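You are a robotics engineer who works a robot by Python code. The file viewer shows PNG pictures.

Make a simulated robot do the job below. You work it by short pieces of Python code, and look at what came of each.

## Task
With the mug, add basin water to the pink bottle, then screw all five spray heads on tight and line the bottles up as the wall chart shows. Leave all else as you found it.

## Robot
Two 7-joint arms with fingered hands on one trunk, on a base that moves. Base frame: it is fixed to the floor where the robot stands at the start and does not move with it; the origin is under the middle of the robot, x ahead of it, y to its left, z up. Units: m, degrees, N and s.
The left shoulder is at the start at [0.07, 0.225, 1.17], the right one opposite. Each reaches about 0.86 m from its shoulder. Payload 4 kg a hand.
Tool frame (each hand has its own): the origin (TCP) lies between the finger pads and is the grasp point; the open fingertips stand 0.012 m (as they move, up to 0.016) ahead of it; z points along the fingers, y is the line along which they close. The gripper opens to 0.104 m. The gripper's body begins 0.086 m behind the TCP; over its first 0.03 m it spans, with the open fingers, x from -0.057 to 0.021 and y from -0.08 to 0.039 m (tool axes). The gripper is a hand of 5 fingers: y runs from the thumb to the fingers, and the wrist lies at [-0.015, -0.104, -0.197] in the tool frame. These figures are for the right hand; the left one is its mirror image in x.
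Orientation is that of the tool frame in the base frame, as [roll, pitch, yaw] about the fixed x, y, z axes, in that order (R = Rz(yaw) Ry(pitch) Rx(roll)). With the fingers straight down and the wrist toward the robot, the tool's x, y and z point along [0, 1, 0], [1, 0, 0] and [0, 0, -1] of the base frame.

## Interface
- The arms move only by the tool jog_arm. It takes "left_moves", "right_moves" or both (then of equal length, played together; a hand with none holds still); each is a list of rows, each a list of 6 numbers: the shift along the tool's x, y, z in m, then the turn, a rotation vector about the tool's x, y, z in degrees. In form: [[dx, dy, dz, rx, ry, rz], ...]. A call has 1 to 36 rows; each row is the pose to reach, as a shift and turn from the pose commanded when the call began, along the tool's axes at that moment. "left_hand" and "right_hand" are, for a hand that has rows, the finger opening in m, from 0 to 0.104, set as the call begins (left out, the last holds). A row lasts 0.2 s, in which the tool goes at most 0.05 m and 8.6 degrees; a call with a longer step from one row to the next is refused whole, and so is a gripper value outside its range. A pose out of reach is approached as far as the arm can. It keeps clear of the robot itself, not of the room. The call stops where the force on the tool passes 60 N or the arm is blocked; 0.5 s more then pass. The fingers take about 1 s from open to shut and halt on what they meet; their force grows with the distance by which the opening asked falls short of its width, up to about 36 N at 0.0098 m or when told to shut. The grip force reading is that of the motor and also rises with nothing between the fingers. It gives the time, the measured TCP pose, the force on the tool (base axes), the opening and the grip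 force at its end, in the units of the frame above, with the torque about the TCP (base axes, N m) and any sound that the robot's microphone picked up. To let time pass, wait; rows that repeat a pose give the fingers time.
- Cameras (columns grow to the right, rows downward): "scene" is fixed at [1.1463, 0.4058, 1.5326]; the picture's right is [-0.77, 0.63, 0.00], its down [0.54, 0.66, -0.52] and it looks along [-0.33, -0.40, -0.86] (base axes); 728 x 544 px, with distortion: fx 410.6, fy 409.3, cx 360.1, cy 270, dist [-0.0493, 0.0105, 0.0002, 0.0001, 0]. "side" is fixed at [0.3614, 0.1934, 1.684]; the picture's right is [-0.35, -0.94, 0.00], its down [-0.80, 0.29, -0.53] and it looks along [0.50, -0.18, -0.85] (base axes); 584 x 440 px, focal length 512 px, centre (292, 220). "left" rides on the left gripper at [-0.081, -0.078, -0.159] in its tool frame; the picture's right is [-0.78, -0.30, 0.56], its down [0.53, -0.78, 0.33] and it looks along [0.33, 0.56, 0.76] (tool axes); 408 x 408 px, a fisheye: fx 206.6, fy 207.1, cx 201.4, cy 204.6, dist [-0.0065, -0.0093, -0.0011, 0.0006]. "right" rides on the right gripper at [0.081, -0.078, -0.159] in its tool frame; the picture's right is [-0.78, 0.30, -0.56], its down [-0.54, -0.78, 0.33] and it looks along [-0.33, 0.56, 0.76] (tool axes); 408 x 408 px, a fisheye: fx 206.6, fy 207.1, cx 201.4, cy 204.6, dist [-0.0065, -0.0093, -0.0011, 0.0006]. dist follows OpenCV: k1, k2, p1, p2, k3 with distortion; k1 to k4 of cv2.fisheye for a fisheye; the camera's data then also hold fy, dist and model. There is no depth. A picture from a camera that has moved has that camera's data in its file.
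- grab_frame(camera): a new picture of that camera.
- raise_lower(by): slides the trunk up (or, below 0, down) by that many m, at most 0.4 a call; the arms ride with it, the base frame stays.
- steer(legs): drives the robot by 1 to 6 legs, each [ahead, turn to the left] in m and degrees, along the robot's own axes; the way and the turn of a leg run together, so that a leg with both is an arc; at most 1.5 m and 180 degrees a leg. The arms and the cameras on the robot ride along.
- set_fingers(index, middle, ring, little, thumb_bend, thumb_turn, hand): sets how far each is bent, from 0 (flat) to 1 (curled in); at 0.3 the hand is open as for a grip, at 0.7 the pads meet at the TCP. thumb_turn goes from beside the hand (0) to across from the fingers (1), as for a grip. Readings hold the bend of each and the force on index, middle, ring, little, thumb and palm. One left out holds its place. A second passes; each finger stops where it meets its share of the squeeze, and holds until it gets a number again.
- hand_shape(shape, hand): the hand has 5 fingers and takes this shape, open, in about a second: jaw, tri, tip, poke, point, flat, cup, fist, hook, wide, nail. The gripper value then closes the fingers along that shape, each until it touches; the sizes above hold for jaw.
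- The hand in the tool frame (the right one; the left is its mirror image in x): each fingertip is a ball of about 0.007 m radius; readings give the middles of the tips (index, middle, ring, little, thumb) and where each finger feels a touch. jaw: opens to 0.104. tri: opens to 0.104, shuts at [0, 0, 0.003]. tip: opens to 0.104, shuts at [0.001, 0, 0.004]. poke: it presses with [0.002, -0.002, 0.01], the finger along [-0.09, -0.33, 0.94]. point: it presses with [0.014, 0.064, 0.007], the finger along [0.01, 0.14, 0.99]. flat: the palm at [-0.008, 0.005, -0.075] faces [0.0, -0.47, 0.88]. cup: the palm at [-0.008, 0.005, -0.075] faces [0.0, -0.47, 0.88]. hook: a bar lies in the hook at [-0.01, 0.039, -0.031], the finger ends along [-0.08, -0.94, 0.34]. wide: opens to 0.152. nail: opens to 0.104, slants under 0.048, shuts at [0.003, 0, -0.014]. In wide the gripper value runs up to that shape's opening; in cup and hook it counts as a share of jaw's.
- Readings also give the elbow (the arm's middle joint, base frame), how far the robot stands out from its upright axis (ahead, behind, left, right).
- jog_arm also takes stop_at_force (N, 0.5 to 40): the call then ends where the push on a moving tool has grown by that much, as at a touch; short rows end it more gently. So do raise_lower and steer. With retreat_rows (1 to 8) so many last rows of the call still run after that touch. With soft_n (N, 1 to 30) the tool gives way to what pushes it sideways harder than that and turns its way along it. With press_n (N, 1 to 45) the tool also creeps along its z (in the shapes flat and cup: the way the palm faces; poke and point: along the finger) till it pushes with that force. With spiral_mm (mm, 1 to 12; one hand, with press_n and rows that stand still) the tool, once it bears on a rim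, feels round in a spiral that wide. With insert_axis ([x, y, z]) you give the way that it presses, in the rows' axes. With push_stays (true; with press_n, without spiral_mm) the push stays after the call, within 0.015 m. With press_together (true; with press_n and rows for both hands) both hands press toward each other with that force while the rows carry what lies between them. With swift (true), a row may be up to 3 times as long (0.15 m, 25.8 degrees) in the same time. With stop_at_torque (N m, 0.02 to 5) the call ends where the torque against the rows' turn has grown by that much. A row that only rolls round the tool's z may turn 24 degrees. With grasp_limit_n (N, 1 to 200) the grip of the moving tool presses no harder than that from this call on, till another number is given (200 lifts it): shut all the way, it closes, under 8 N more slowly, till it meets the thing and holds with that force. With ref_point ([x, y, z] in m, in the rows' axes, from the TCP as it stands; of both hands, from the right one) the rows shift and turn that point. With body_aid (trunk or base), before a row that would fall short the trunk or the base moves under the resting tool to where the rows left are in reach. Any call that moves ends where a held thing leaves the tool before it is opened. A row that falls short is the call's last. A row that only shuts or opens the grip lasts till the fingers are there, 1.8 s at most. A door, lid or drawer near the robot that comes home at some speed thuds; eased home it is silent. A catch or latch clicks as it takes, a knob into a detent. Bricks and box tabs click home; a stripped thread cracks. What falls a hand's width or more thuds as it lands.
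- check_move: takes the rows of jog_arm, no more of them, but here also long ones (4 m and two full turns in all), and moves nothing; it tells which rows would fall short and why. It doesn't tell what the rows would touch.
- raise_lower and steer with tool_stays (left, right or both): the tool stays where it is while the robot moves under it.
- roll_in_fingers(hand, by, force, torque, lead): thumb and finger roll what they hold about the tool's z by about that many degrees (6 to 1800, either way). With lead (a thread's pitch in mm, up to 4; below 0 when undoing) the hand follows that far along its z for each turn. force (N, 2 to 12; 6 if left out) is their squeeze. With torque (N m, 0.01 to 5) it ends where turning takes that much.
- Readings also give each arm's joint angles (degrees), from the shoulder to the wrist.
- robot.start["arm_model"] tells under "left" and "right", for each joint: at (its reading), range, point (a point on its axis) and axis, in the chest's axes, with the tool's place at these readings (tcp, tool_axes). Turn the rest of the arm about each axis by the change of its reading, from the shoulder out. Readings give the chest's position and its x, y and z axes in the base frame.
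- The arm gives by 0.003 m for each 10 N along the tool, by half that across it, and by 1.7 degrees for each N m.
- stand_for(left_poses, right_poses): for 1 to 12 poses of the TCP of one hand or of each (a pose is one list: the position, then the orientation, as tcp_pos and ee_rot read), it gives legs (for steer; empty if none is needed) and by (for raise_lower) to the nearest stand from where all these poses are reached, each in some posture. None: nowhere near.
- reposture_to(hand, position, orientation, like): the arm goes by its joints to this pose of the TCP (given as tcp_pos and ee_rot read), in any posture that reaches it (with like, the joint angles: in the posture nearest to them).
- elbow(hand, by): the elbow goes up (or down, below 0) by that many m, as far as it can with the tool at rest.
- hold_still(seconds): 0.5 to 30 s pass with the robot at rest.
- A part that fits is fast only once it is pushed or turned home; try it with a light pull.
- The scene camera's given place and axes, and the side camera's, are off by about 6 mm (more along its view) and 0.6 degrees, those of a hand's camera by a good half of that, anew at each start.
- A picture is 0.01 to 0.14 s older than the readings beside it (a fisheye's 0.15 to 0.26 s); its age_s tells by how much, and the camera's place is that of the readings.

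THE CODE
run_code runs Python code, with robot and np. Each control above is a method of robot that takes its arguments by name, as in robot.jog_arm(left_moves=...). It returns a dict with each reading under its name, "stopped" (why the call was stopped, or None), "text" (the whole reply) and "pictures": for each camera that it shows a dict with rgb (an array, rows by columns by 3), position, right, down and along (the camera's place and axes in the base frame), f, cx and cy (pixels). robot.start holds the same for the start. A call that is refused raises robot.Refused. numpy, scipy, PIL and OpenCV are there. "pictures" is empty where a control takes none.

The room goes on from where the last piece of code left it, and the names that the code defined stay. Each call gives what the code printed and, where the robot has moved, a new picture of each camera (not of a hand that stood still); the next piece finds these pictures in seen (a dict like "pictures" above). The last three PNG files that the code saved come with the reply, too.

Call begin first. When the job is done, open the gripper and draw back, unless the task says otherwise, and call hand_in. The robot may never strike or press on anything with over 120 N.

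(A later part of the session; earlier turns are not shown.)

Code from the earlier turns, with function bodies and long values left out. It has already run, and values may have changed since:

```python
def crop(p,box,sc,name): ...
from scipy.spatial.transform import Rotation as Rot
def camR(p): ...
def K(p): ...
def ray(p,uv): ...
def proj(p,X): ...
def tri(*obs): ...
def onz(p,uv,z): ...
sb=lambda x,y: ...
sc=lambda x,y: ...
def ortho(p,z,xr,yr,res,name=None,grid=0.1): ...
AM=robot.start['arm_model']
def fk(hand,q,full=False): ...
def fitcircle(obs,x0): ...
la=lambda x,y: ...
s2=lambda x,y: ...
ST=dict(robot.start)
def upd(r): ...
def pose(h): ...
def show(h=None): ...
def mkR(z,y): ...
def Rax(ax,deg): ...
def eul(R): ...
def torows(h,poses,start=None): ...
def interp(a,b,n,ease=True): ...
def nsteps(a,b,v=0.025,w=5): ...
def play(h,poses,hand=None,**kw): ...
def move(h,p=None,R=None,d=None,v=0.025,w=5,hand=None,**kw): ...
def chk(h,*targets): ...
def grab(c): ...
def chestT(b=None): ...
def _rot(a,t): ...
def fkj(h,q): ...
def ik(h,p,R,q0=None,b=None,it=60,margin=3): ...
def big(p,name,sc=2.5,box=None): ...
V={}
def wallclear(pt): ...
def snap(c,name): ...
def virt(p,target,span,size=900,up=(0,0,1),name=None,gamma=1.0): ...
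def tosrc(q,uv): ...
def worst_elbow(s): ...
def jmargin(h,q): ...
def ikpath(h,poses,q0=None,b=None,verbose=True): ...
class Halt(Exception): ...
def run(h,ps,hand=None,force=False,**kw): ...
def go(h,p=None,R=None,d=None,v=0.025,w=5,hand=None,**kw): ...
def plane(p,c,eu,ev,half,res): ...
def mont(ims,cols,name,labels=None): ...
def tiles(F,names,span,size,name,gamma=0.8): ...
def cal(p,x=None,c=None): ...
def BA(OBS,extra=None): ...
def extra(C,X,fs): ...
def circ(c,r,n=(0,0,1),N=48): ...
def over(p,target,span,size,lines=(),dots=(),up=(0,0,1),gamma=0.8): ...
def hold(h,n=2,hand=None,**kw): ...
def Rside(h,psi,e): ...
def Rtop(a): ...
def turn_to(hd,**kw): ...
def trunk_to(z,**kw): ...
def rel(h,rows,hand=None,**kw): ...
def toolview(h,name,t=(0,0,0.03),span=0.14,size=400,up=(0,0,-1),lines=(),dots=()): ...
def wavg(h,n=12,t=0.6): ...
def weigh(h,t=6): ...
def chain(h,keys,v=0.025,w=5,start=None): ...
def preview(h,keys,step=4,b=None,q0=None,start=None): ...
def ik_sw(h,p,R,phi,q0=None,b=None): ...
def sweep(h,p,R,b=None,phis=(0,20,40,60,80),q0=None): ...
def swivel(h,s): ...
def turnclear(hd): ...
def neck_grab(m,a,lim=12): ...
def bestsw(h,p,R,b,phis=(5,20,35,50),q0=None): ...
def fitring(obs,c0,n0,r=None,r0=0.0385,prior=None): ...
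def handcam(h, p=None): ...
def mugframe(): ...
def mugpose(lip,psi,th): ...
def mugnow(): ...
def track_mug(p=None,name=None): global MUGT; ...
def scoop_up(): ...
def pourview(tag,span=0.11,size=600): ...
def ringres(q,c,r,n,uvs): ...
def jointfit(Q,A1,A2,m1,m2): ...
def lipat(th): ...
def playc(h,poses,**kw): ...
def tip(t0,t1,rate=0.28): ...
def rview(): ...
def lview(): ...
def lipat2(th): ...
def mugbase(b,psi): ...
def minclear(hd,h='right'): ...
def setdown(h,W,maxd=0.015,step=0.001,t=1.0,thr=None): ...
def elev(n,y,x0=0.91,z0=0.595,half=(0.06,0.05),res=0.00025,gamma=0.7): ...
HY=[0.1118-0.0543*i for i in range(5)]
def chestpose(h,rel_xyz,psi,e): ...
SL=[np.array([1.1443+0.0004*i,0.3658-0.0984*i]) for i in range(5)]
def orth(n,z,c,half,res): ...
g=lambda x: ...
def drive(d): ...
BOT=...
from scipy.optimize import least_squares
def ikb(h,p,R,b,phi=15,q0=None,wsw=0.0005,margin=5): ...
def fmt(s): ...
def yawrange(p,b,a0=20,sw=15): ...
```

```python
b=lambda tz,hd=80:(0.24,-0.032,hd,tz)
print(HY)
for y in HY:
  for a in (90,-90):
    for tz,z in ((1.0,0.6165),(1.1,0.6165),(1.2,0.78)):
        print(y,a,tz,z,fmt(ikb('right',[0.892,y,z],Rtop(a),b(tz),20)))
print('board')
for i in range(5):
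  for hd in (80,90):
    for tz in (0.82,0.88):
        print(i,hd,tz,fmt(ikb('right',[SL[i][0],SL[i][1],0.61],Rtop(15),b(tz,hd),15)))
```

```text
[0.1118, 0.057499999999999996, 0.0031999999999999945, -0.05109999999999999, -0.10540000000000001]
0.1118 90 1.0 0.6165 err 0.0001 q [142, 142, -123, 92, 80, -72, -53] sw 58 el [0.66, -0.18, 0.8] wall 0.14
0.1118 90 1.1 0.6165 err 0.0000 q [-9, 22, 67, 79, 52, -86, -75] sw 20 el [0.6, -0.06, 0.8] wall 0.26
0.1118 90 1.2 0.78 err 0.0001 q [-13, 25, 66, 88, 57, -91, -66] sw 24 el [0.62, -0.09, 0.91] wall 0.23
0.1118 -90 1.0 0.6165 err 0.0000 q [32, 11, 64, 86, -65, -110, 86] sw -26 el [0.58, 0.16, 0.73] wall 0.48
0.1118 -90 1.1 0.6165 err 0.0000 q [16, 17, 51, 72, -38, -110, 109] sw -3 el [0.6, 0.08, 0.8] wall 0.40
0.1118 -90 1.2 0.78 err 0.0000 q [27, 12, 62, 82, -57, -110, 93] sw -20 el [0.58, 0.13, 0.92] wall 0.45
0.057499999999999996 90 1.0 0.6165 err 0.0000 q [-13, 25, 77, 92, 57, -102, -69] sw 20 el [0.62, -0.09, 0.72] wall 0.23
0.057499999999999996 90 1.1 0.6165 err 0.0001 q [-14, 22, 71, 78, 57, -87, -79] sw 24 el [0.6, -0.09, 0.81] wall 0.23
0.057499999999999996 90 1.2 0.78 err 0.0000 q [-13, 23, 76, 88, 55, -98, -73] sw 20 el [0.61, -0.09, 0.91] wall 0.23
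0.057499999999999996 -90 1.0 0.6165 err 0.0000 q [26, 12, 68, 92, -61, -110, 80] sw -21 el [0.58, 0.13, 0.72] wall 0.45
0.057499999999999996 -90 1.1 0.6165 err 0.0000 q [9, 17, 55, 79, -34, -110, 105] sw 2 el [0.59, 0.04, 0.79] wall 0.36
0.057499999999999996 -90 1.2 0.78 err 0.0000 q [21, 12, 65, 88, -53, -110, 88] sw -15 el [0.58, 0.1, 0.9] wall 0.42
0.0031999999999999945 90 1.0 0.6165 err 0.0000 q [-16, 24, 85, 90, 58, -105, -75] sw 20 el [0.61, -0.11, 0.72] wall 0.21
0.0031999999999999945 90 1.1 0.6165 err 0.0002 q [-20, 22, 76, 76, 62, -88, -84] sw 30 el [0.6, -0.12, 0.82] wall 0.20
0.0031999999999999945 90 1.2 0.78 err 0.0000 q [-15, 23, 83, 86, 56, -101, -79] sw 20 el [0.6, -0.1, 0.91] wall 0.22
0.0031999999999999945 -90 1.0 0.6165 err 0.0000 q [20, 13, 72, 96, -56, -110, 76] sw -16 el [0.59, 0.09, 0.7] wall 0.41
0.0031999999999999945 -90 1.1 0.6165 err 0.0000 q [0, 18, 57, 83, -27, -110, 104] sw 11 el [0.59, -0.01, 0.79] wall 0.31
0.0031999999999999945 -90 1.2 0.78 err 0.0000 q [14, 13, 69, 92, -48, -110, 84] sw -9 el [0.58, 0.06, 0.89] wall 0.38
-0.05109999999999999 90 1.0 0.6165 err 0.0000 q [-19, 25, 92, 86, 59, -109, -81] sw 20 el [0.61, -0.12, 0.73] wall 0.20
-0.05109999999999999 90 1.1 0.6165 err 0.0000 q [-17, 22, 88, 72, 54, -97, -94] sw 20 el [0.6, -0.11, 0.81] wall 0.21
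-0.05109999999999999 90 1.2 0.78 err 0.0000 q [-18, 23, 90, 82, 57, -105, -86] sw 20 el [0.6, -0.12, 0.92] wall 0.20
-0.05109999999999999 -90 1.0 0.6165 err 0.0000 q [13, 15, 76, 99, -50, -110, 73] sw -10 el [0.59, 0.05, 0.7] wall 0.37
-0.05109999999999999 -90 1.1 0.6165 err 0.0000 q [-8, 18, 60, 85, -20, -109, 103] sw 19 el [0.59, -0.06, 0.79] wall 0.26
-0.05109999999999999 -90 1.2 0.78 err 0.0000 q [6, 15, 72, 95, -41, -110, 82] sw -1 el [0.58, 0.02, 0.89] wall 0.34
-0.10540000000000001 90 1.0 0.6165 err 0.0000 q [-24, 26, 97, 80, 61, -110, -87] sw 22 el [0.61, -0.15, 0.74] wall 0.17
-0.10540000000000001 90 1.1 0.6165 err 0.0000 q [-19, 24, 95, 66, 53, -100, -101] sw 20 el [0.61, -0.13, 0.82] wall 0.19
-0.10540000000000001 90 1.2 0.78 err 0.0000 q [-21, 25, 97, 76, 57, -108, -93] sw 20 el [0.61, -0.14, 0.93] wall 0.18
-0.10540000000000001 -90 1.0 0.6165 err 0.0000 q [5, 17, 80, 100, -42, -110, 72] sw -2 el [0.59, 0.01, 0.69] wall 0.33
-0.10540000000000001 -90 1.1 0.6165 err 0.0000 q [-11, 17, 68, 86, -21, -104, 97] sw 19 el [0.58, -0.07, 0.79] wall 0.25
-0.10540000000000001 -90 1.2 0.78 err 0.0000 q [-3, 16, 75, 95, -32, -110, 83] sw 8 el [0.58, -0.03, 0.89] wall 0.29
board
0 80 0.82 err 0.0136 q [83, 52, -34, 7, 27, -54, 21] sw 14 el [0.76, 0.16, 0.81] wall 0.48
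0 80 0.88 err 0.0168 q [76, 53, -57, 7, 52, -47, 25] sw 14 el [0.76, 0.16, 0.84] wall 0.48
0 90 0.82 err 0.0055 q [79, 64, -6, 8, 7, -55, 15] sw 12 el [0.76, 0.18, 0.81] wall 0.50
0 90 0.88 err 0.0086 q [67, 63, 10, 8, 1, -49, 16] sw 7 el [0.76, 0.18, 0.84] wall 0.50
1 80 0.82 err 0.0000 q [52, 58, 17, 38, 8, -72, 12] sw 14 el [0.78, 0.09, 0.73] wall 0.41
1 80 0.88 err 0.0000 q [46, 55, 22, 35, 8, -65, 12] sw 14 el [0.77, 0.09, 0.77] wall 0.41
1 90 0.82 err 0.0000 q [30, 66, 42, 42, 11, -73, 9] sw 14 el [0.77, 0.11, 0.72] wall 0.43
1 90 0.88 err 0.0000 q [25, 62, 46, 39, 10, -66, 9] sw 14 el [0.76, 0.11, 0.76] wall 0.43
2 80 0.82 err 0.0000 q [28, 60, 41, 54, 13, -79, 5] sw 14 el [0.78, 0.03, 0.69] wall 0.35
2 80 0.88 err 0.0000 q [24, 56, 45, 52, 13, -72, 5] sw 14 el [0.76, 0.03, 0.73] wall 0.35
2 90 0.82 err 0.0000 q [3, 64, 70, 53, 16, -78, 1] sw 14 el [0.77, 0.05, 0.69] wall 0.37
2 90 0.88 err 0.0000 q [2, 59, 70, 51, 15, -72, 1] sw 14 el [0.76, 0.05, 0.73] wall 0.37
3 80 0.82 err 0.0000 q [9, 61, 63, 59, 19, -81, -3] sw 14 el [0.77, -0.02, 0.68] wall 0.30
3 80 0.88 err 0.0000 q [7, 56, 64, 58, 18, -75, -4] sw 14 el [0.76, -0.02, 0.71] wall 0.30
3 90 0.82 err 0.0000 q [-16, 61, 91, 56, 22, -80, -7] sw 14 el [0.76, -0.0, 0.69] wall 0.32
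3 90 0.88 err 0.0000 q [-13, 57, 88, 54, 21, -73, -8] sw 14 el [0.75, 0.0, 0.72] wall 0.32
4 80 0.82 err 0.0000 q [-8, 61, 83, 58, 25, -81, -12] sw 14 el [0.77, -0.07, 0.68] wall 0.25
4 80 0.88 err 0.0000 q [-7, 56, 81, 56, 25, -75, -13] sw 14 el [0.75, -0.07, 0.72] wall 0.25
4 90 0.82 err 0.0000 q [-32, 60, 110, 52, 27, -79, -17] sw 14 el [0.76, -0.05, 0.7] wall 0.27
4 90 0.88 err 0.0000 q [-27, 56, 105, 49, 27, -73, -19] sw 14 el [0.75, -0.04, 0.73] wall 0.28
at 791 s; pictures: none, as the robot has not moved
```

```python
print(ST['trunk travel left (down, up)'])
trunk_to(1.15); turn_to(80); show()
print(ST['trunk travel left (down, up)'])
keys=[([0.72,0.25,0.74],Rtop(25)),([0.86,0.13,0.72],Rtop(60)),([0.892,HY[0],0.69],Rtop(90))]
sol=preview('right',keys,step=5)
```

```text
[-0.396, 0.544]
left pos [0.1905, 0.4398, 0.8168] rot [-179.7, 55.1, -155.0] F [0.7, -0.1, -0.1] M [-0.01, 0.0, -0.02] w 0.098 gf 0.1 
   q [-18.6, 10.3, -8.7, 129.8, 5.4, -46.9, 69.2] elbow [-0.0389, 0.0011, 0.8318] ff [0.0, 0.0, 0.0, 0.0, 0.0, 0.0]
right pos [0.475, 0.4217, 0.7697] rot [179.7, -56.7, 125.9] F [0.3, 0.1, -0.5] M [0.0, -0.02, -0.03] w 0.0461 gf 0.0 
   q [-17.4, 5.5, -7.5, 118.5, -5.7, -36.8, 77.7] elbow [0.4874, -0.0869, 0.8283] ff [0.1, 0.0, 0.0, 0.1, 0.1, 0.1]
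t 796.6 base [0.239, -0.033, 79.9] chest [0.2388, -0.035, 1.1477] out [0.528, 0.27, 0.339, 0.309] stopped None
[-0.643, 0.297]
[0.486 0.414 0.768] err 0.0000 [-18.   7.  -7. 120.  -5. -40.  77.] el [ 0.493 -0.092  0.829] wr [0.498 0.216 0.872] worst 0.228 jm 23
[0.585 0.344 0.756] err 0.0000 [-19.  18.   0. 128.  -2. -66.  72.] el [ 0.556 -0.108  0.845] wr [0.558 0.194 0.92 ] worst 0.212 jm 15
[0.694 0.268 0.743] err 0.0000 [-20.  29.   7. 127.   0. -85.  65.] el [ 0.618 -0.112  0.87 ] wr [0.617 0.191 0.939] worst 0.206 jm 16
[0.768 0.209 0.733] err 0.0000 [-36.  38.  22. 123.  14. -69.  53.] el [ 0.655 -0.174  0.929] wr [0.693 0.134 0.93 ] worst 0.145 jm 20
[0.86 0.13 0.72] err 0.0000 [-63.  49.  40. 106.  55. -32.  14.] el [ 0.696 -0.225  1.04 ] wr [0.821 0.032 0.917] worst 0.093 jm 3
[0.884 0.116 0.697] err 0.0000 [-58.  53.  37.  89. 100. -35. -49.] el [ 0.711 -0.205  1.034] wr [0.886 0.011 0.894] worst 0.114 jm 7
[0.892 0.112 0.69 ] err 0.0000 [-53.  53.  36.  83. 105. -42. -62.] el [ 0.712 -0.195  1.02 ] wr [0.907 0.007 0.887] worst 0.125 jm 12
at 797 s; pictures: scene, right, left, side
```

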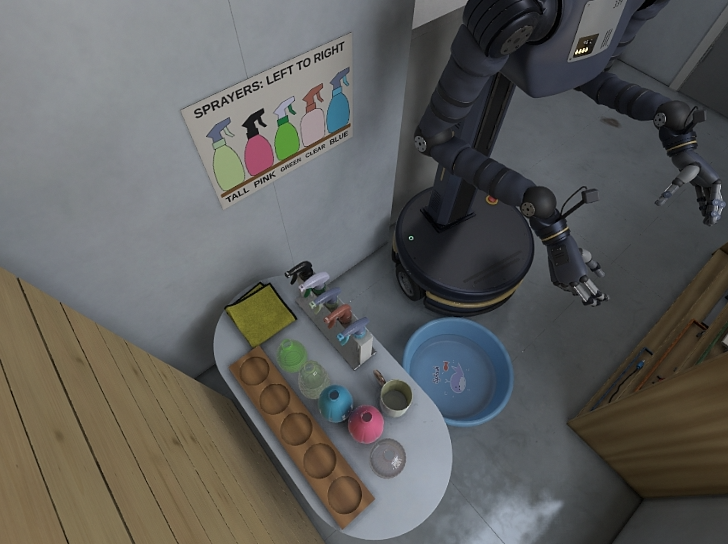

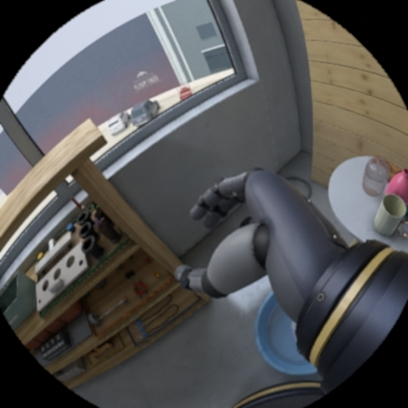

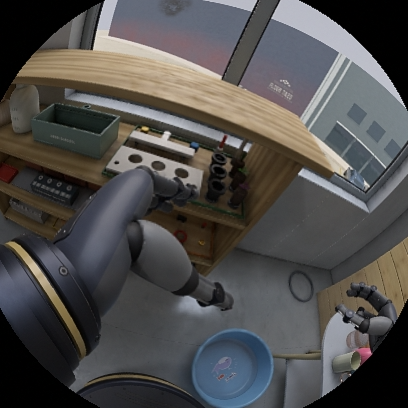

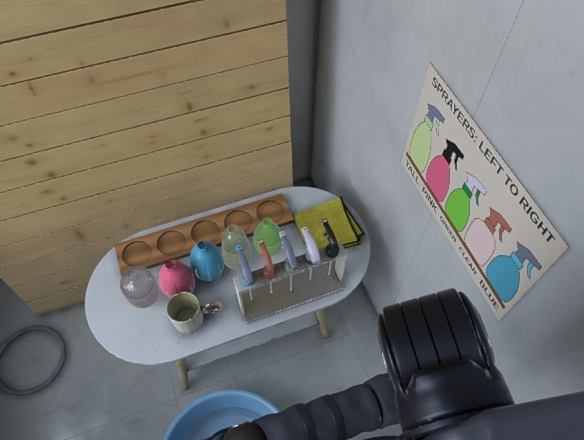

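```python
keys=[([0.70,0.40,0.72],Rtop(50)),([0.90,0.26,0.70],Rtop(30)),([0.93,0.13,0.70],Rtop(20)),([0.892,HY[0],0.69],Rtop(90))]
sol=preview('right',keys,step=6)
def bnow(): c=ST['chest position']; return (c[0],c[1],ST['robot x, y, heading'][2],c[2])
def fkw(h,q,b=None):
    C=chestT(b); pp,RR,pts,ax=fkj(h,np.array(q,float)); W=lambda x:C[:3,:3]@x+C[:3,3]
    return W(pp),C[:3,:3]@RR,W(pts[3]),W(pts[5])
s=ikb('right',[0.892,HY[0],0.70],Rtop(90),bnow(),15,q0=[-9,22,67,79,52,-86,-75]); print(fmt(s))
q0=np.array(ST['right_joint angles'])
for t in np.linspace(0,1,9):
    p,R,e,w=fkw('right',q0+(s['q']-q0)*t); print(np.round(p,3),np.round(R[:,2],2),np.round(e,3),np.round(w,3))
```

```text
[0.486 0.421 0.767] err 0.0000 [-16.   8.  -7. 119.  -5. -40.  77.] el [ 0.5   -0.085  0.828] wr [0.501 0.223 0.87 ] worst 0.235 jm 25
[0.611 0.409 0.74 ] err 0.0000 [ -4.  29.  -7. 114.   8. -65.  63.] el [ 0.628 -0.036  0.857] wr [0.595 0.268 0.913] worst 0.284 jm 29
[0.712 0.391 0.719] err 0.0000 [  4.  39. -11. 104.  11. -73.  51.] el [ 0.681 -0.006  0.891] wr [0.655 0.303 0.916] worst 0.314 jm 40
[0.849 0.295 0.705] err 0.0000 [-13.  48.   7.  98.  19. -63.  54.] el [ 0.711 -0.08   0.931] wr [0.772 0.223 0.902] worst 0.240 jm 45
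[0.915 0.195 0.7  ] err 0.0000 [-31.  48.  24.  96.  23. -57.  55.] el [ 0.703 -0.142  0.954] wr [0.827 0.137 0.897] worst 0.177 jm 35
[0.924 0.127 0.698] err 0.0000 [-47.  47.  34.  98.  32. -45.  45.] el [ 0.691 -0.195  0.988] wr [0.842 0.06  0.896] worst 0.125 jm 18
[0.904 0.118 0.693] err 0.0001 [-63.  57.  35.  90.  87. -23. -20.] el [ 0.724 -0.199  1.055] wr [0.878 0.015 0.891] worst 0.114 jm 3
[0.892 0.112 0.69 ] err 0.0000 [-54.  53.  36.  83. 107. -41. -63.] el [ 0.715 -0.194  1.025] wr [0.907 0.007 0.887] worst 0.125 jm 11
err 0.0000 q [-6, 22, 70, 84, 49, -93, -73] sw 15 el [0.61, -0.05, 0.85] wall 0.27
[0.477 0.421 0.77 ] [-0.48  0.68 -0.55] [ 0.487 -0.089  0.828] [0.492 0.219 0.865]
[0.563 0.4   0.717] [-0.34  0.54 -0.77] [ 0.503 -0.083  0.828] [0.554 0.222 0.853]
[0.643 0.364 0.682] [-0.23  0.35 -0.91] [ 0.519 -0.078  0.828] [0.618 0.216 0.848]
[0.713 0.318 0.661] [-0.15  0.16 -0.98] [ 0.535 -0.072  0.83 ] [0.681 0.201 0.849]
[0.77  0.268 0.654] [-0.12  0.   -0.99] [ 0.551 -0.068  0.832] [0.741 0.177 0.856]
[0.814 0.22  0.656] [-0.1  -0.1  -0.99] [ 0.565 -0.064  0.836] [0.795 0.144 0.865]
[0.847 0.177 0.666] [-0.09 -0.14 -0.99] [ 0.58 -0.06  0.84] [0.841 0.103 0.877]
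[0.872 0.141 0.681] [-0.06 -0.11 -0.99] [ 0.593 -0.056  0.844] [0.879 0.057 0.888]
[0.892 0.112 0.7  ] [-0. -0. -1.] [ 0.606 -0.053  0.849] [0.907 0.007 0.897]
at 797 s; pictures: none, as the robot has not moved
```

```python
def repos(h,p,R,phi=15,q0=None,dry=False,n=9):
    s=ikb(h,p,R,bnow(),phi,q0=q0); qa=np.array(ST[h+'_joint angles'])
    path=[fkw(h,qa+(s['q']-qa)*t) for t in np.linspace(0,1,n)]
    print(fmt(s),'min z %.3f'%min(x[0][2] for x in path),'elbow wall %.2f'%min(wallclear(x[2]) for x in path))
    if dry:
        for x in path: print(np.round(x[0],3),np.round(x[1][:,2],2),np.round(x[2],3),np.round(x[3],3))
        return s
    if s['err']>0.002 or min(wallclear(x[2]) for x in path)<0.12: raise Halt('bad repos')
    r=upd(robot.reposture_to(hand=h,position=[float(x) for x in p],orientation=[float(x) for x in Rot.from_matrix(R).as_euler('xyz',degrees=True)],like=[float(x) for x in s['q']]))
    if r['stopped']: raise Halt(r['stopped'])
    return s
trunk_to(1.19)
repos('right',[0.892,HY[0],0.74],Rtop(90),15,q0=[-6,22,70,84,49,-93,-73]); show('right')
print(ST['right_fingertips'])
```

```text
err 0.0000 q [-6, 22, 69, 84, 49, -92, -73] sw 14 el [0.61, -0.05, 0.89] wall 0.27 min z 0.695 elbow wall 0.23
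right pos [0.891, 0.1119, 0.7415] rot [179.9, -0.2, 179.9] F [-0.1, -0.1, -0.6] M [0.0, 0.01, 0.0] w 0.0461 gf 0.0 
   q [-7.7, 22.5, 67.8, 83.8, 51.6, -91.0, -71.5] elbow [0.6078, -0.0627, 0.8929] ff [0.1, 0.0, 0.0, 0.0, 0.0, 0.0]
t 801.1 base [0.239, -0.033, 79.8] chest [0.2392, -0.0356, 1.19] out [0.52, 0.27, 0.34, 0.704] stopped None
[[0.0089, 0.0306, 0.0041], [-0.0082, 0.0288, 0.0043], [-0.0251, -0.0074, -0.0561], [-0.0352, -0.0088, -0.0615], [-0.0002, -0.0311, 0.0027]]
at 801 s; pictures: scene, right, left, side
```

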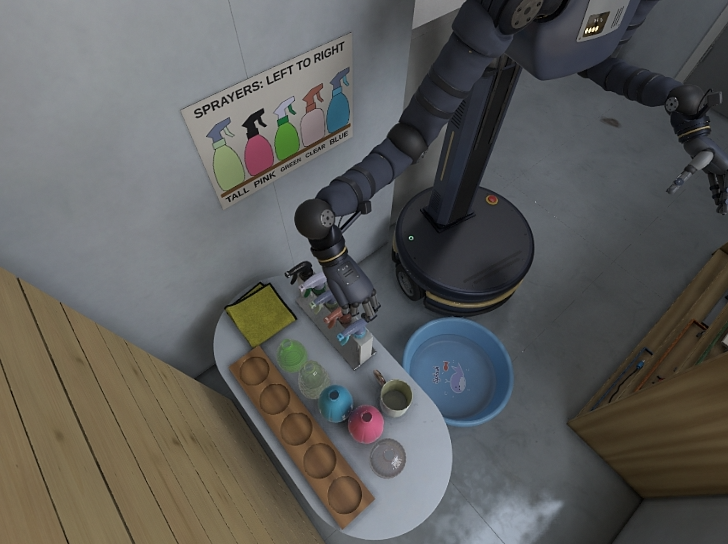

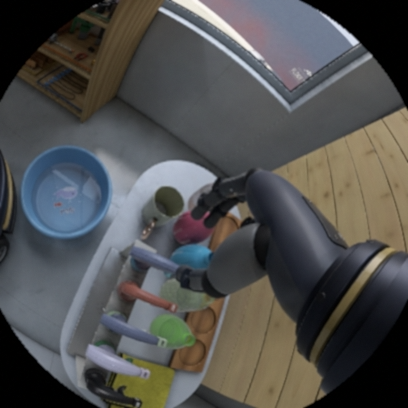

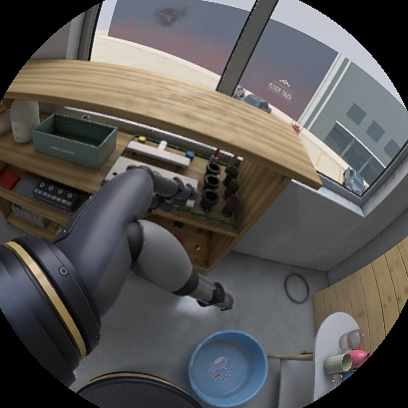

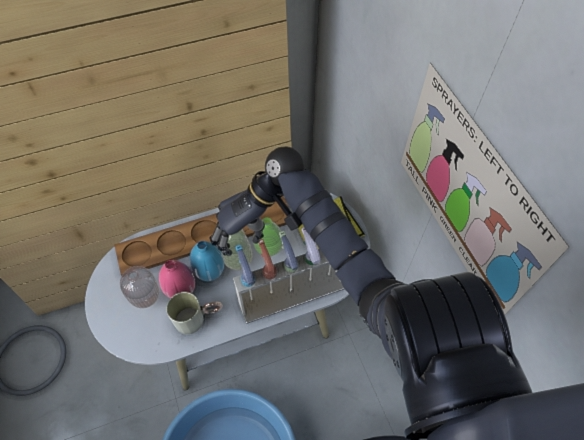

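```python
go('right',[0.892,HY[0],0.665],Rtop(90),v=0.015,hand=0.034); show('right')
snap('right','h1'); snap('scene','h1s'); snap('side','h1d')
def headlines(x,y,z0,az=0):
    c,s=np.cos(np.radians(az)),np.sin(np.radians(az)); o=np.array([x,y,z0])
    return [circ(o,0.017),circ(o+[0,0,0.019],0.017),[o+[0,0,-0.12],o+[0,0,0.065]],[o+[-0.02*c,-0.02*s,0.065],o+[0.066*c,0.066*s,0.065]]]
L=headlines(0.889,HY[0],0.567)
ims=[over(n,[0.9,HY[0],0.60],0.16,560,L)['img'] for n in('h1','h1s','h1d')]+[over(n,[0.9,HY[0],0.60],0.16,560)['img'] for n in('h1','h1s','h1d')]
mont(ims,3,'a.png')
```

```text
right pos [0.8924, 0.1122, 0.6632] rot [-180.0, 0.3, 179.9] F [-0.1, -0.1, 0.2] M [-0.02, 0.0, 0.02] w 0.0342 gf 0.1 
   q [-6.0, 21.4, 66.3, 70.7, 50.5, -80.9, -81.6] elbow [0.6045, -0.0501, 0.8922] ff [0.0, 0.0, 0.0, 0.0, 0.1, 0.1]
t 802.8 base [0.239, -0.033, 79.8] chest [0.2391, -0.0356, 1.1902] out [0.52, 0.27, 0.34, 0.7] stopped None
at 803 s; pictures: scene, right, side, a.png
```

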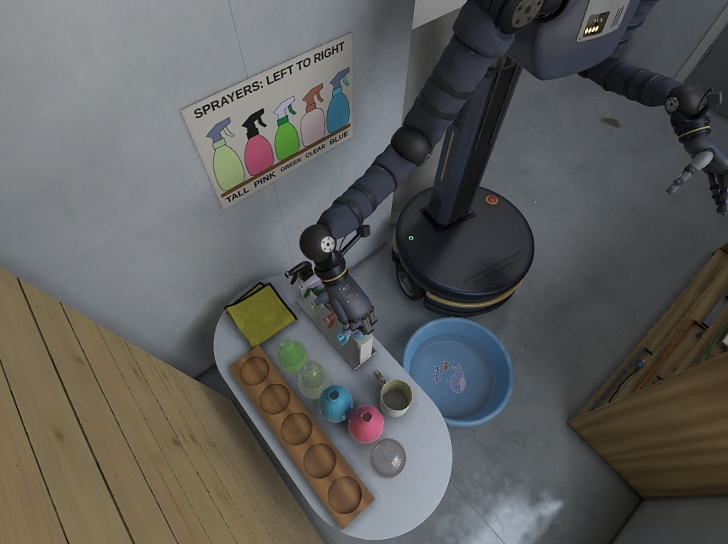

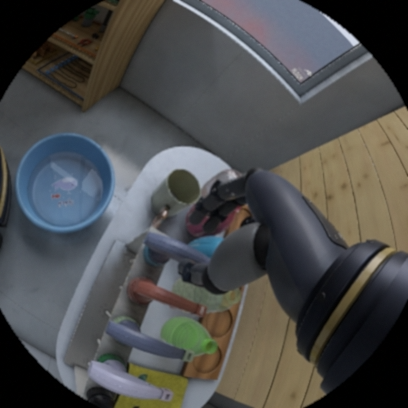

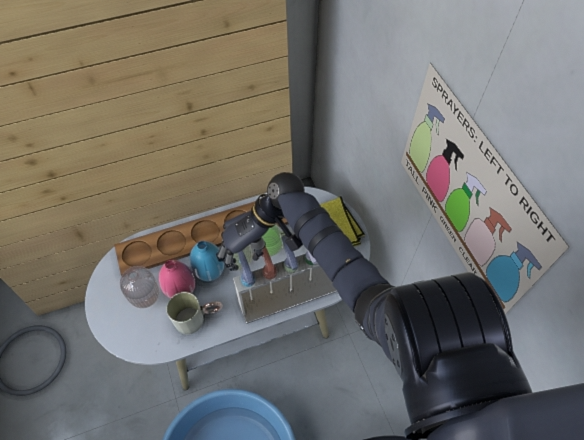

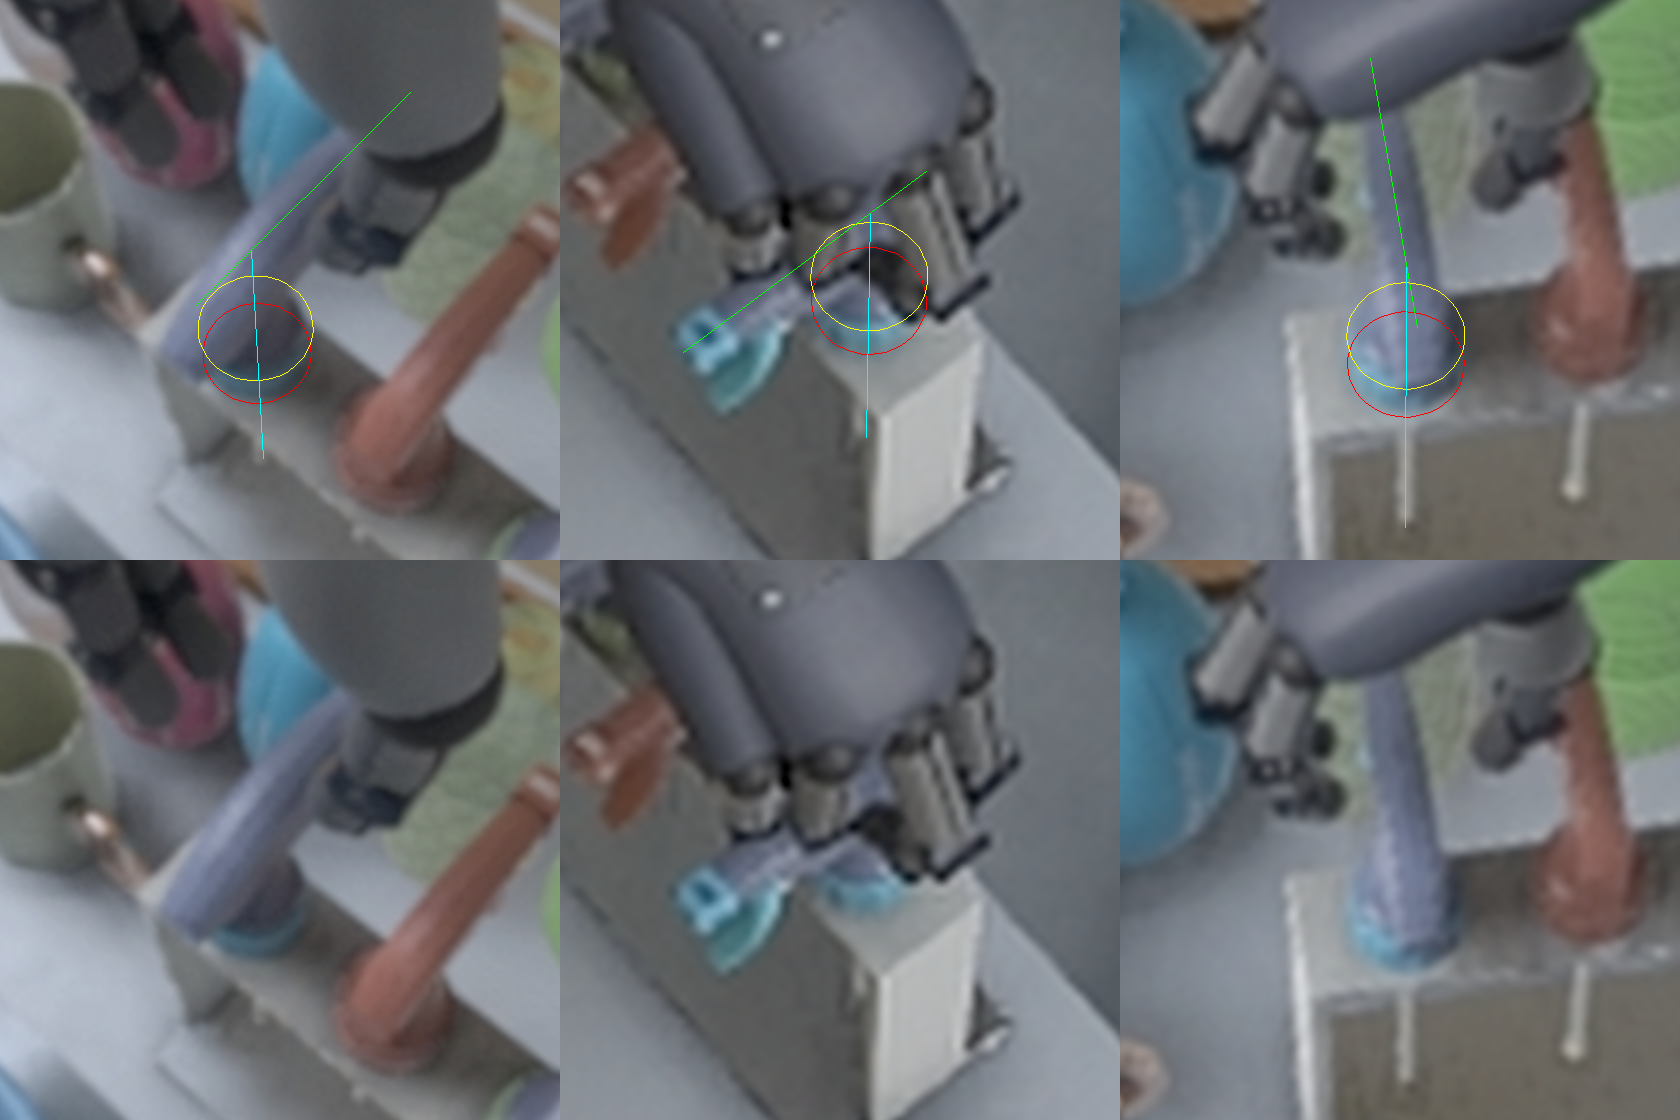

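```python
go('right',[0.889,HY[0],0.645],Rtop(90),v=0.01)
r=go('right',[0.889,HY[0],0.6175],Rtop(90),v=0.004,stop_at_force=2.5); show('right')
F0=weigh('right',3); print('empty',F0)
snap('right','h2')
if not r['stopped']:
    hold('right',5,0.0,grasp_limit_n=4); print(ST['right_gripper_width'],ST['right_finger forces'])
    r=hold('right',3,0.0,grasp_limit_n=12); show('right'); print(r.get('right_touch'),ST['right_fingertips'])
snap('right','h3'); snap('scene','h3s'); snap('side','h3d')
ims=[over(n,[0.9,HY[0],0.60],0.16,560,L)['img'] for n in('h2','h3','h3d')]
mont(ims,3,'a.png')
```

```text
right pos [0.8873, 0.1122, 0.6184] rot [179.6, 0.0, 179.9] F [0.1, -0.1, 0.6] M [0.02, 0.0, -0.02] w 0.0342 gf 0.0 
   q [-4.5, 21.7, 65.4, 61.0, 51.4, -75.0, -87.9] elbow [0.6037, -0.048, 0.891] ff [0.0, 0.0, 0.0, 0.1, 0.0, 0.0]
t 805.5 base [0.239, -0.033, 79.8] chest [0.2392, -0.0356, 1.1902] out [0.52, 0.27, 0.34, 0.694] stopped None
empty [ 0.07  0.06 -0.12]
0.0111 [2.4, 2.4, 0.0, 0.1, 4.6, 0.1]
right pos [0.887, 0.1122, 0.6183] rot [179.7, -0.1, 180.0] F [-0.7, -0.2, 0.7] M [-0.03, -0.02, 0.01] w 0.0105 gf 11.8 
   q [-4.5, 21.7, 65.3, 61.0, 51.3, -75.0, -87.9] elbow [0.6037, -0.048, 0.891] ff [6.0, 5.5, 0.1, 0.1, 11.6, 0.1]
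t 811.5 base [0.239, -0.033, 79.8] chest [0.2392, -0.0356, 1.1902] out [0.52, 0.27, 0.34, 0.694] stopped None
[[0.0094, 0.0065, 0.004], [-0.0083, 0.007, 0.0044], None, None, [0.0007, -0.0092, 0.002]] [[0.0093, 0.011, 0.0043], [-0.0091, 0.0109, 0.0048], [-0.0255, -0.0059, -0.0652], [-0.0376, -0.0047, -0.0703], [0.0007, -0.0137, 0.0029]]
at 812 s; pictures: scene, right, side, a.png
```

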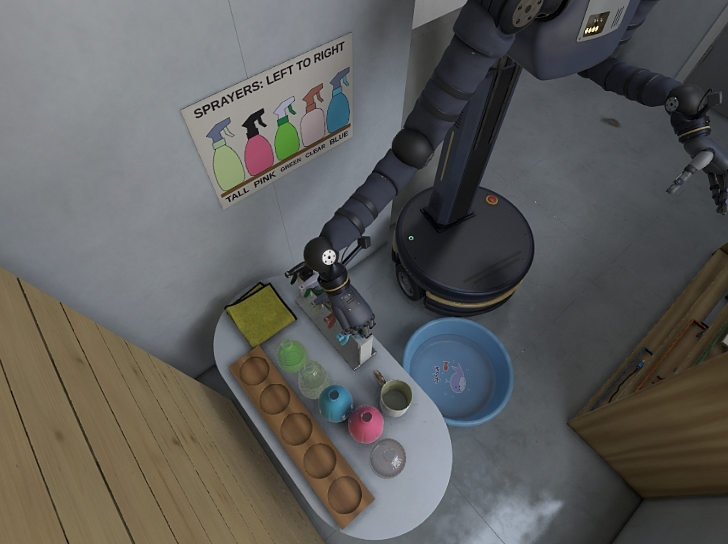

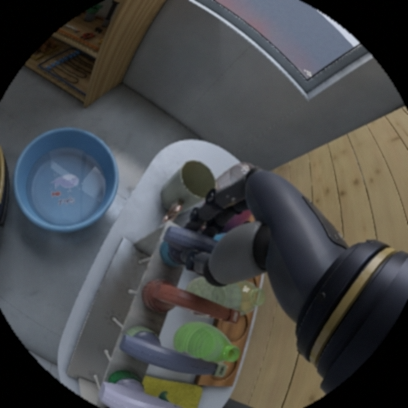

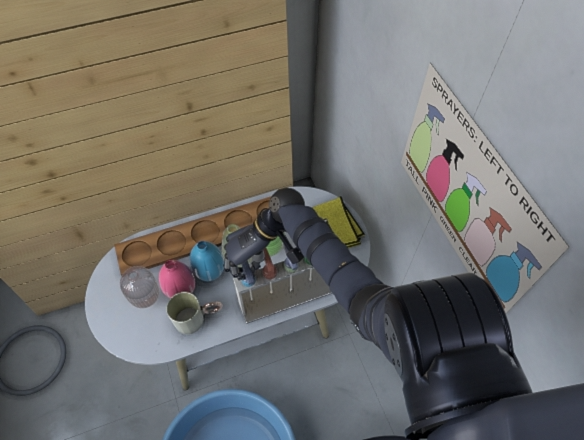

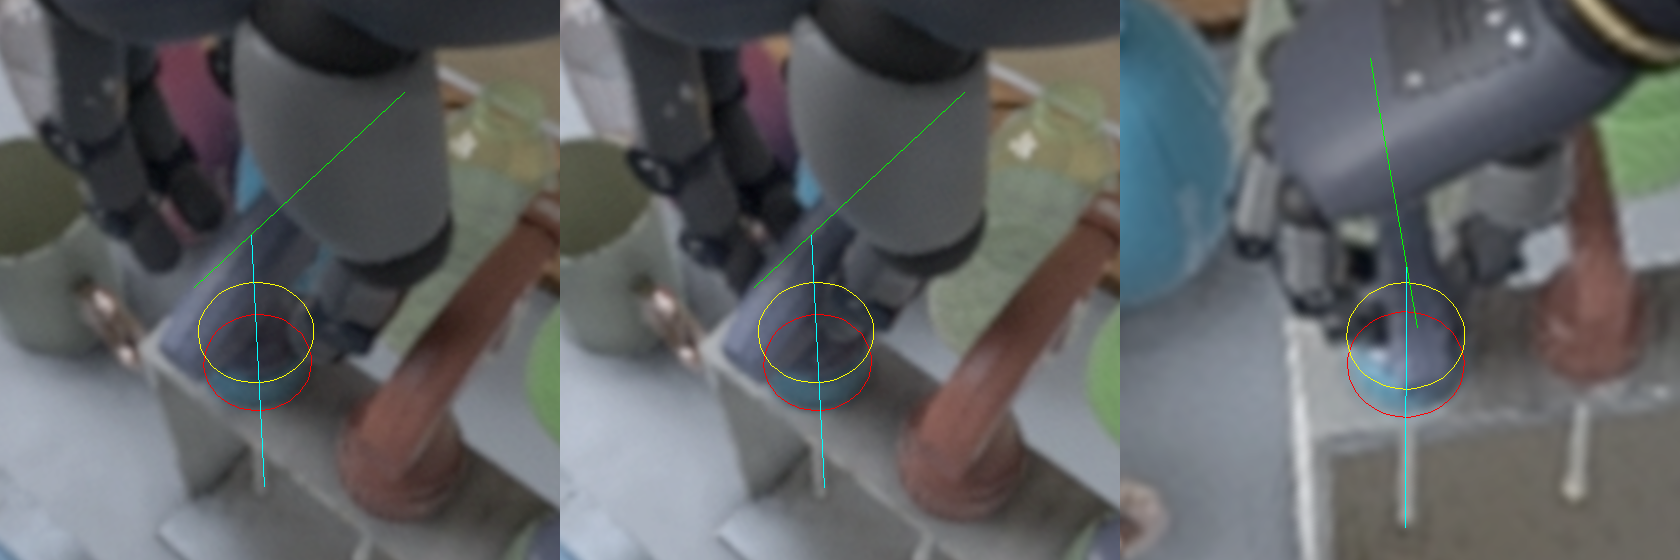

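```python
p0,R0=pose('right')
r=rel('right',[[0,0,-0.002*(i+1),0,0,0] for i in range(5)],stop_at_force=3)
print(weigh('right',3)); show('right')
if not r['stopped']:
    p1,R1=pose('right')
    r=run('right',[(np.array([p0[0]+0.0005,p0[1],z]),R0) for z in np.linspace(p1[2]+0.004,0.76,32)],stop_at_force=2.5); show('right')
    print(weigh('right',3))
snap('right','h4'); snap('scene','h4s'); snap('side','h4d')
def held(h,ax,TL):
    p,R=pose(h); o=p+R@np.array(ax); z=R[:,2]
    return [circ(o,0.017,z),circ(o-z*0.019,0.017,z),[o,o+z*TL]],o,o+z*TL
AX=[-0.0015,-0.001,0.051]
L,o,tip=held('right',AX,0.12)
ims=[over(n,(o+tip)/2,0.2,560,L)['img'] for n in('h4','h4s','h4d')]+[over(n,(o+tip)/2,0.2,560)['img'] for n in('h4','h4s','h4d')]
mont(ims,3,'a.png')
```

```text
[-0.13  0.11 -0.34]
right pos [0.8891, 0.1121, 0.6262] rot [179.7, -0.1, 180.0] F [-0.4, -0.3, -0.8] M [-0.01, 0.0, 0.0] w 0.0104 gf 11.8 
   q [-5.0, 21.5, 65.4, 63.3, 51.3, -76.3, -86.3] elbow [0.6043, -0.0445, 0.8919] ff [6.1, 5.3, 0.0, 0.1, 11.6, 0.0]
t 815.9 base [0.239, -0.033, 79.8] chest [0.2392, -0.0356, 1.1902] out [0.52, 0.27, 0.34, 0.695] stopped None
right pos [0.8868, 0.1126, 0.7599] rot [179.7, 0.0, 180.0] F [-0.7, -1.2, 0.2] M [-0.02, 0.01, 0.0] w 0.0097 gf 12.3 
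   q [-7.6, 22.3, 68.8, 87.9, 51.7, -93.9, -69.2] elbow [0.6053, -0.0637, 0.8908] ff [6.6, 5.4, 0.0, 0.0, 12.1, 0.1]
t 822.7 base [0.239, -0.033, 79.8] chest [0.2391, -0.0356, 1.1896] out [0.52, 0.27, 0.34, 0.7] stopped None
[ 0.08  0.2  -0.14]
at 826 s; pictures: scene, right, side, a.png
```

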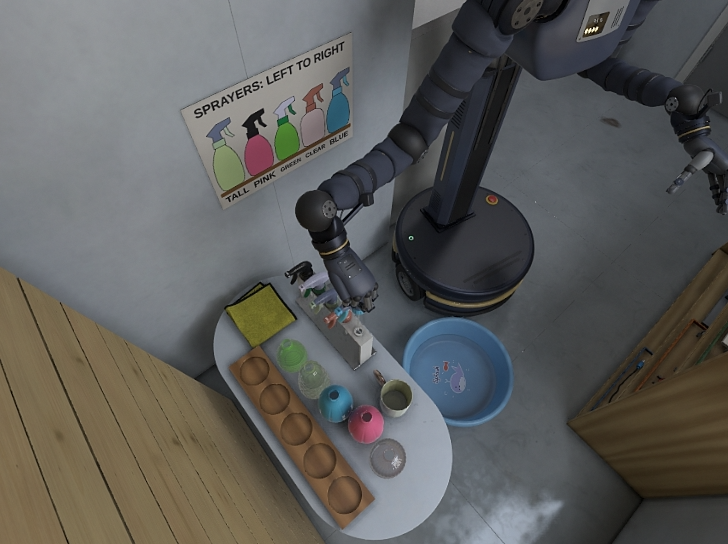

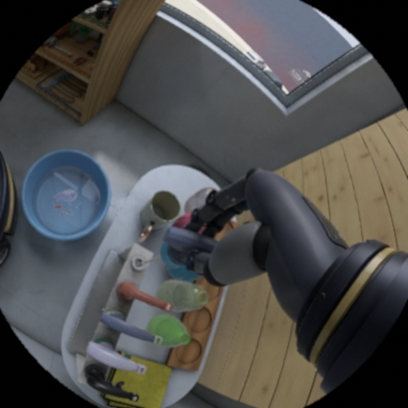

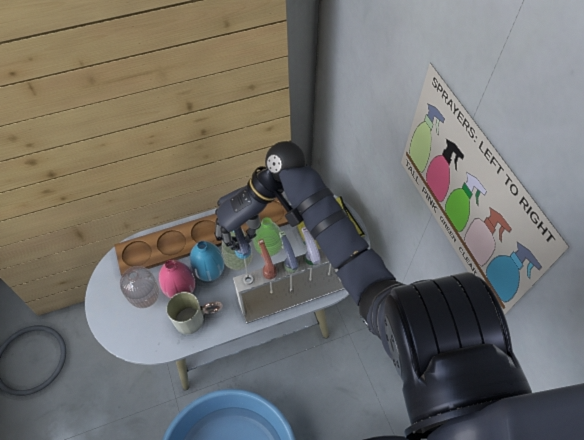

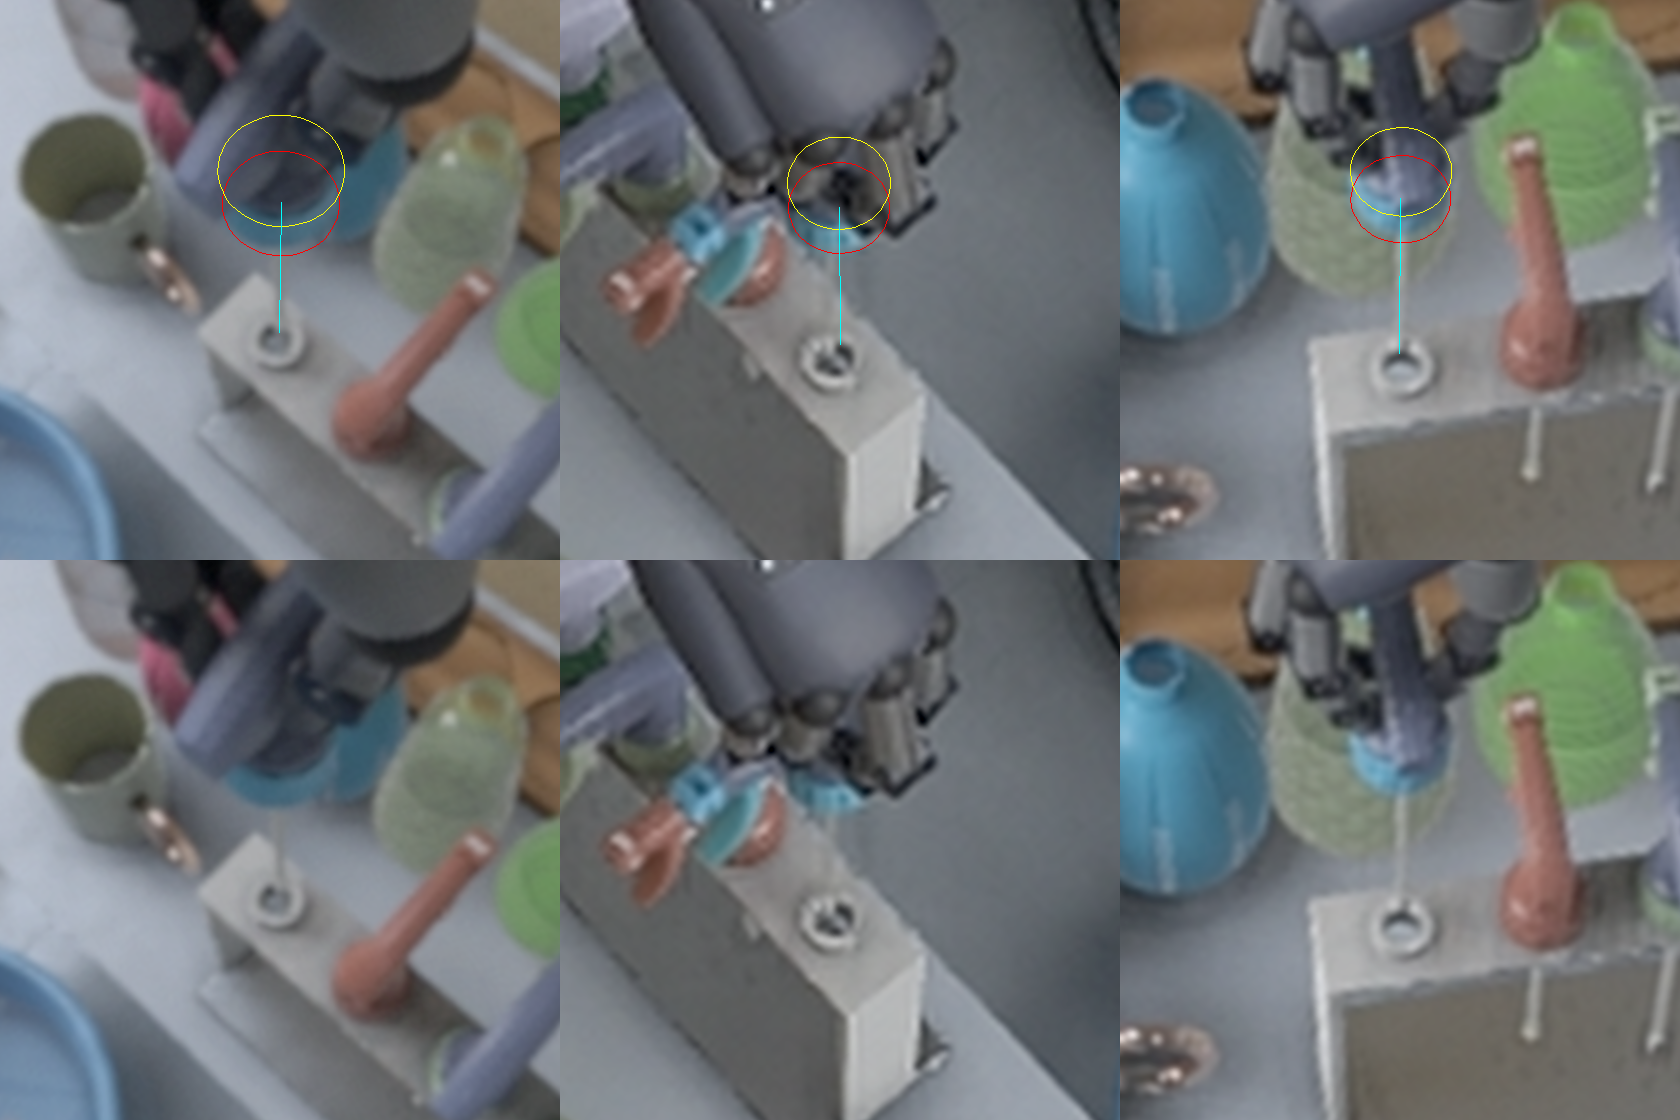

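```python
AX=[-0.001,-0.001,0.047]
sol=preview('right',[([0.98,0.165,0.76],Rtop(90))],step=3)
q=sol[-1]['q']
for tz in (1.16,1.13,1.10):
    s=ik('right',[0.98,0.165,0.76],Rtop(90),q,(0.2392,-0.0356,79.8,tz)); q=s['q']; print(tz,np.round(q),np.round(s['elbow'],2))
b=(0.2392,-0.0356,79.8,1.10)
sol=preview('right',[([1.0317,0.1906,0.745],Rtop(100))],step=2,b=b,q0=q,start=(np.array([0.98,0.165,0.76]),Rtop(90)))
b=(0.2392,-0.0356,79.8,0.95)
sol=preview('right',[([1.0317,0.1906,0.595],Rtop(10)),([1.0317,0.1906,0.595],Rtop(-80))],step=3,b=b,q0=sol[-1]['q'],start=(np.array([1.0317,0.1906,0.595]),Rtop(100)))
```

```text
[0.901 0.12  0.76 ] err 0.0000 [ -6.  24.  68.  84.  51. -93. -70.] el [ 0.62  -0.057  0.898] wr [0.916 0.015 0.957] worst 0.125 jm 22
[0.966 0.157 0.76 ] err 0.0000 [  3.  36.  62.  65.  49. -88. -73.] el [ 0.681 -0.022  0.933] wr [0.981 0.053 0.957] worst 0.191 jm 27
[0.98  0.165 0.76 ] err 0.0000 [  5.  38.  60.  60.  49. -86. -74.] el [ 0.694 -0.014  0.944] wr [0.995 0.061 0.957] worst 0.208 jm 28
1.16 [  5.  39.  61.  64.  49. -90. -71.] [ 0.7  -0.02  0.92]
1.13 [  5.  40.  61.  68.  50. -93. -68.] [ 0.7  -0.02  0.89]
1.1 [  5.  42.  62.  71.  50. -97. -65.] [ 0.71 -0.02  0.87]
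[0.995 0.172 0.756] err 0.0000 [  8.  45.  59.  63.  51. -95. -70.] el [ 0.723 -0.011  0.884] wr [1.015 0.069 0.953] worst 0.204 jm 19
[1.032 0.191 0.745] err 0.0000 [ 21.  56.  47.  37.  52. -90. -84.] el [0.763 0.018 0.942] wr [1.065 0.09  0.942] worst 0.282 jm 24
[1.032 0.191 0.745] err 0.0000 [ 21.  56.  47.  37.  52. -90. -84.] el [0.763 0.018 0.942] wr [1.065 0.09  0.942] worst 0.282 jm 24
[1.032 0.191 0.595] err 0.0000 [ 19.  54.  48.  40.  52. -89. -81.] el [0.758 0.015 0.784] wr [1.06  0.089 0.792] worst 0.273 jm 25
[1.032 0.191 0.595] err 0.0000 [ 13.  49.  54.  52.  49. -86. -67.] el [0.739 0.005 0.755] wr [1.037 0.085 0.792] worst 0.240 jm 28
[1.032 0.191 0.595] err 0.0000 [ 10.  43.  57.  64.  41. -81. -48.] el [0.715 0.001 0.725] wr [1.006 0.088 0.792] worst 0.213 jm 33
[1.032 0.191 0.595] err 0.0000 [  9.  37.  58.  74.  29. -78. -28.] el [0.692 0.007 0.703] wr [0.974 0.102 0.792] worst 0.199 jm 37
[1.032 0.191 0.595] err 0.0000 [ 11.  33.  56.  79.  14. -76.  -9.] el [0.675 0.022 0.69 ] wr [0.949 0.125 0.792] worst 0.200 jm 38
[1.032 0.191 0.595] err 0.0000 [ 14.  30.  55.  81.   2. -77.   5.] el [0.665 0.04  0.685] wr [0.936 0.147 0.792] worst 0.210 jm 37
[1.032 0.191 0.595] err 0.0000 [ 17.  29.  54.  81.  -7. -78.  14.] el [0.66  0.054 0.684] wr [0.93  0.163 0.792] worst 0.220 jm 36
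[1.032 0.191 0.595] err 0.0000 [ 20.  28.  52.  80. -17. -80.  26.] el [0.657 0.073 0.687] wr [0.926 0.185 0.792] worst 0.238 jm 34
[1.032 0.191 0.595] err 0.0000 [ 26.  27.  50.  75. -30. -84.  42.] el [0.658 0.099 0.697] wr [0.929 0.216 0.792] worst 0.268 jm 30
[1.032 0.191 0.595] err 0.0000 [ 33.  28.  49.  66. -42. -90.  60.] el [0.668 0.126 0.718] wr [0.943 0.248 0.792] worst 0.306 jm 25
[1.032 0.191 0.595] err 0.0000 [ 40.  31.  48.  54. -50. -95.  77.] el [0.685 0.147 0.748] wr [0.966 0.273 0.792] worst 0.346 jm 19
[1.032 0.191 0.595] err 0.0000 [ 47.  35.  48.  41. -54. -99.  92.] el [0.705 0.158 0.782] wr [0.988 0.287 0.792] worst 0.382 jm 16
[1.032 0.191 0.595] err 0.0000 [  51.   37.   48.   34.  -55. -100.  100.] el [0.717 0.16  0.802] wr [0.999 0.291 0.792] worst 0.403 jm 15
at 826 s; pictures: none, as the robot has not moved
```

```python
go('right',[0.98,0.165,0.762],Rtop(90),v=0.015)
trunk_to(1.10,tool_stays='right')
def tcp_for(o,R,ax): return np.array(o,float)-R@np.array(ax)
m=BOT['blue']; R=Rtop(100)
go('right',tcp_for(m+[0,0,0.12+0.02],R,AX),R,v=0.012); show('right')
snap('right','i1'); snap('scene','i1s'); snap('side','i1d')
L,o,tip=held('right',AX,0.124); L+=[circ(m,0.013),circ(m,0.0105)]
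ims=[over(n,m+[0,0,0.03],0.12,560,L)['img'] for n in('i1','i1s','i1d')]+[over(n,m+[0,0,0.03],0.12,560)['img'] for n in('i1','i1s','i1d')]
mont(ims,3,'a.png')
```

```text
right pos [1.0296, 0.192, 0.7408] rot [179.9, -0.3, -170.2] F [-0.1, -0.1, 0.3] M [0.0, 0.03, 0.0] w 0.0097 gf 12.0 
   q [21.1, 55.3, 47.0, 36.4, 52.0, -90.0, -84.5] elbow [0.7635, 0.0195, 0.9443] ff [7.0, 5.1, 0.0, 0.0, 12.2, 0.1]
t 831.6 base [0.239, -0.033, 79.8] chest [0.2382, -0.0348, 1.1008] out [0.519, 0.27, 0.338, 0.844] stopped None
at 832 s; pictures: scene, right, left, side, a.png
```

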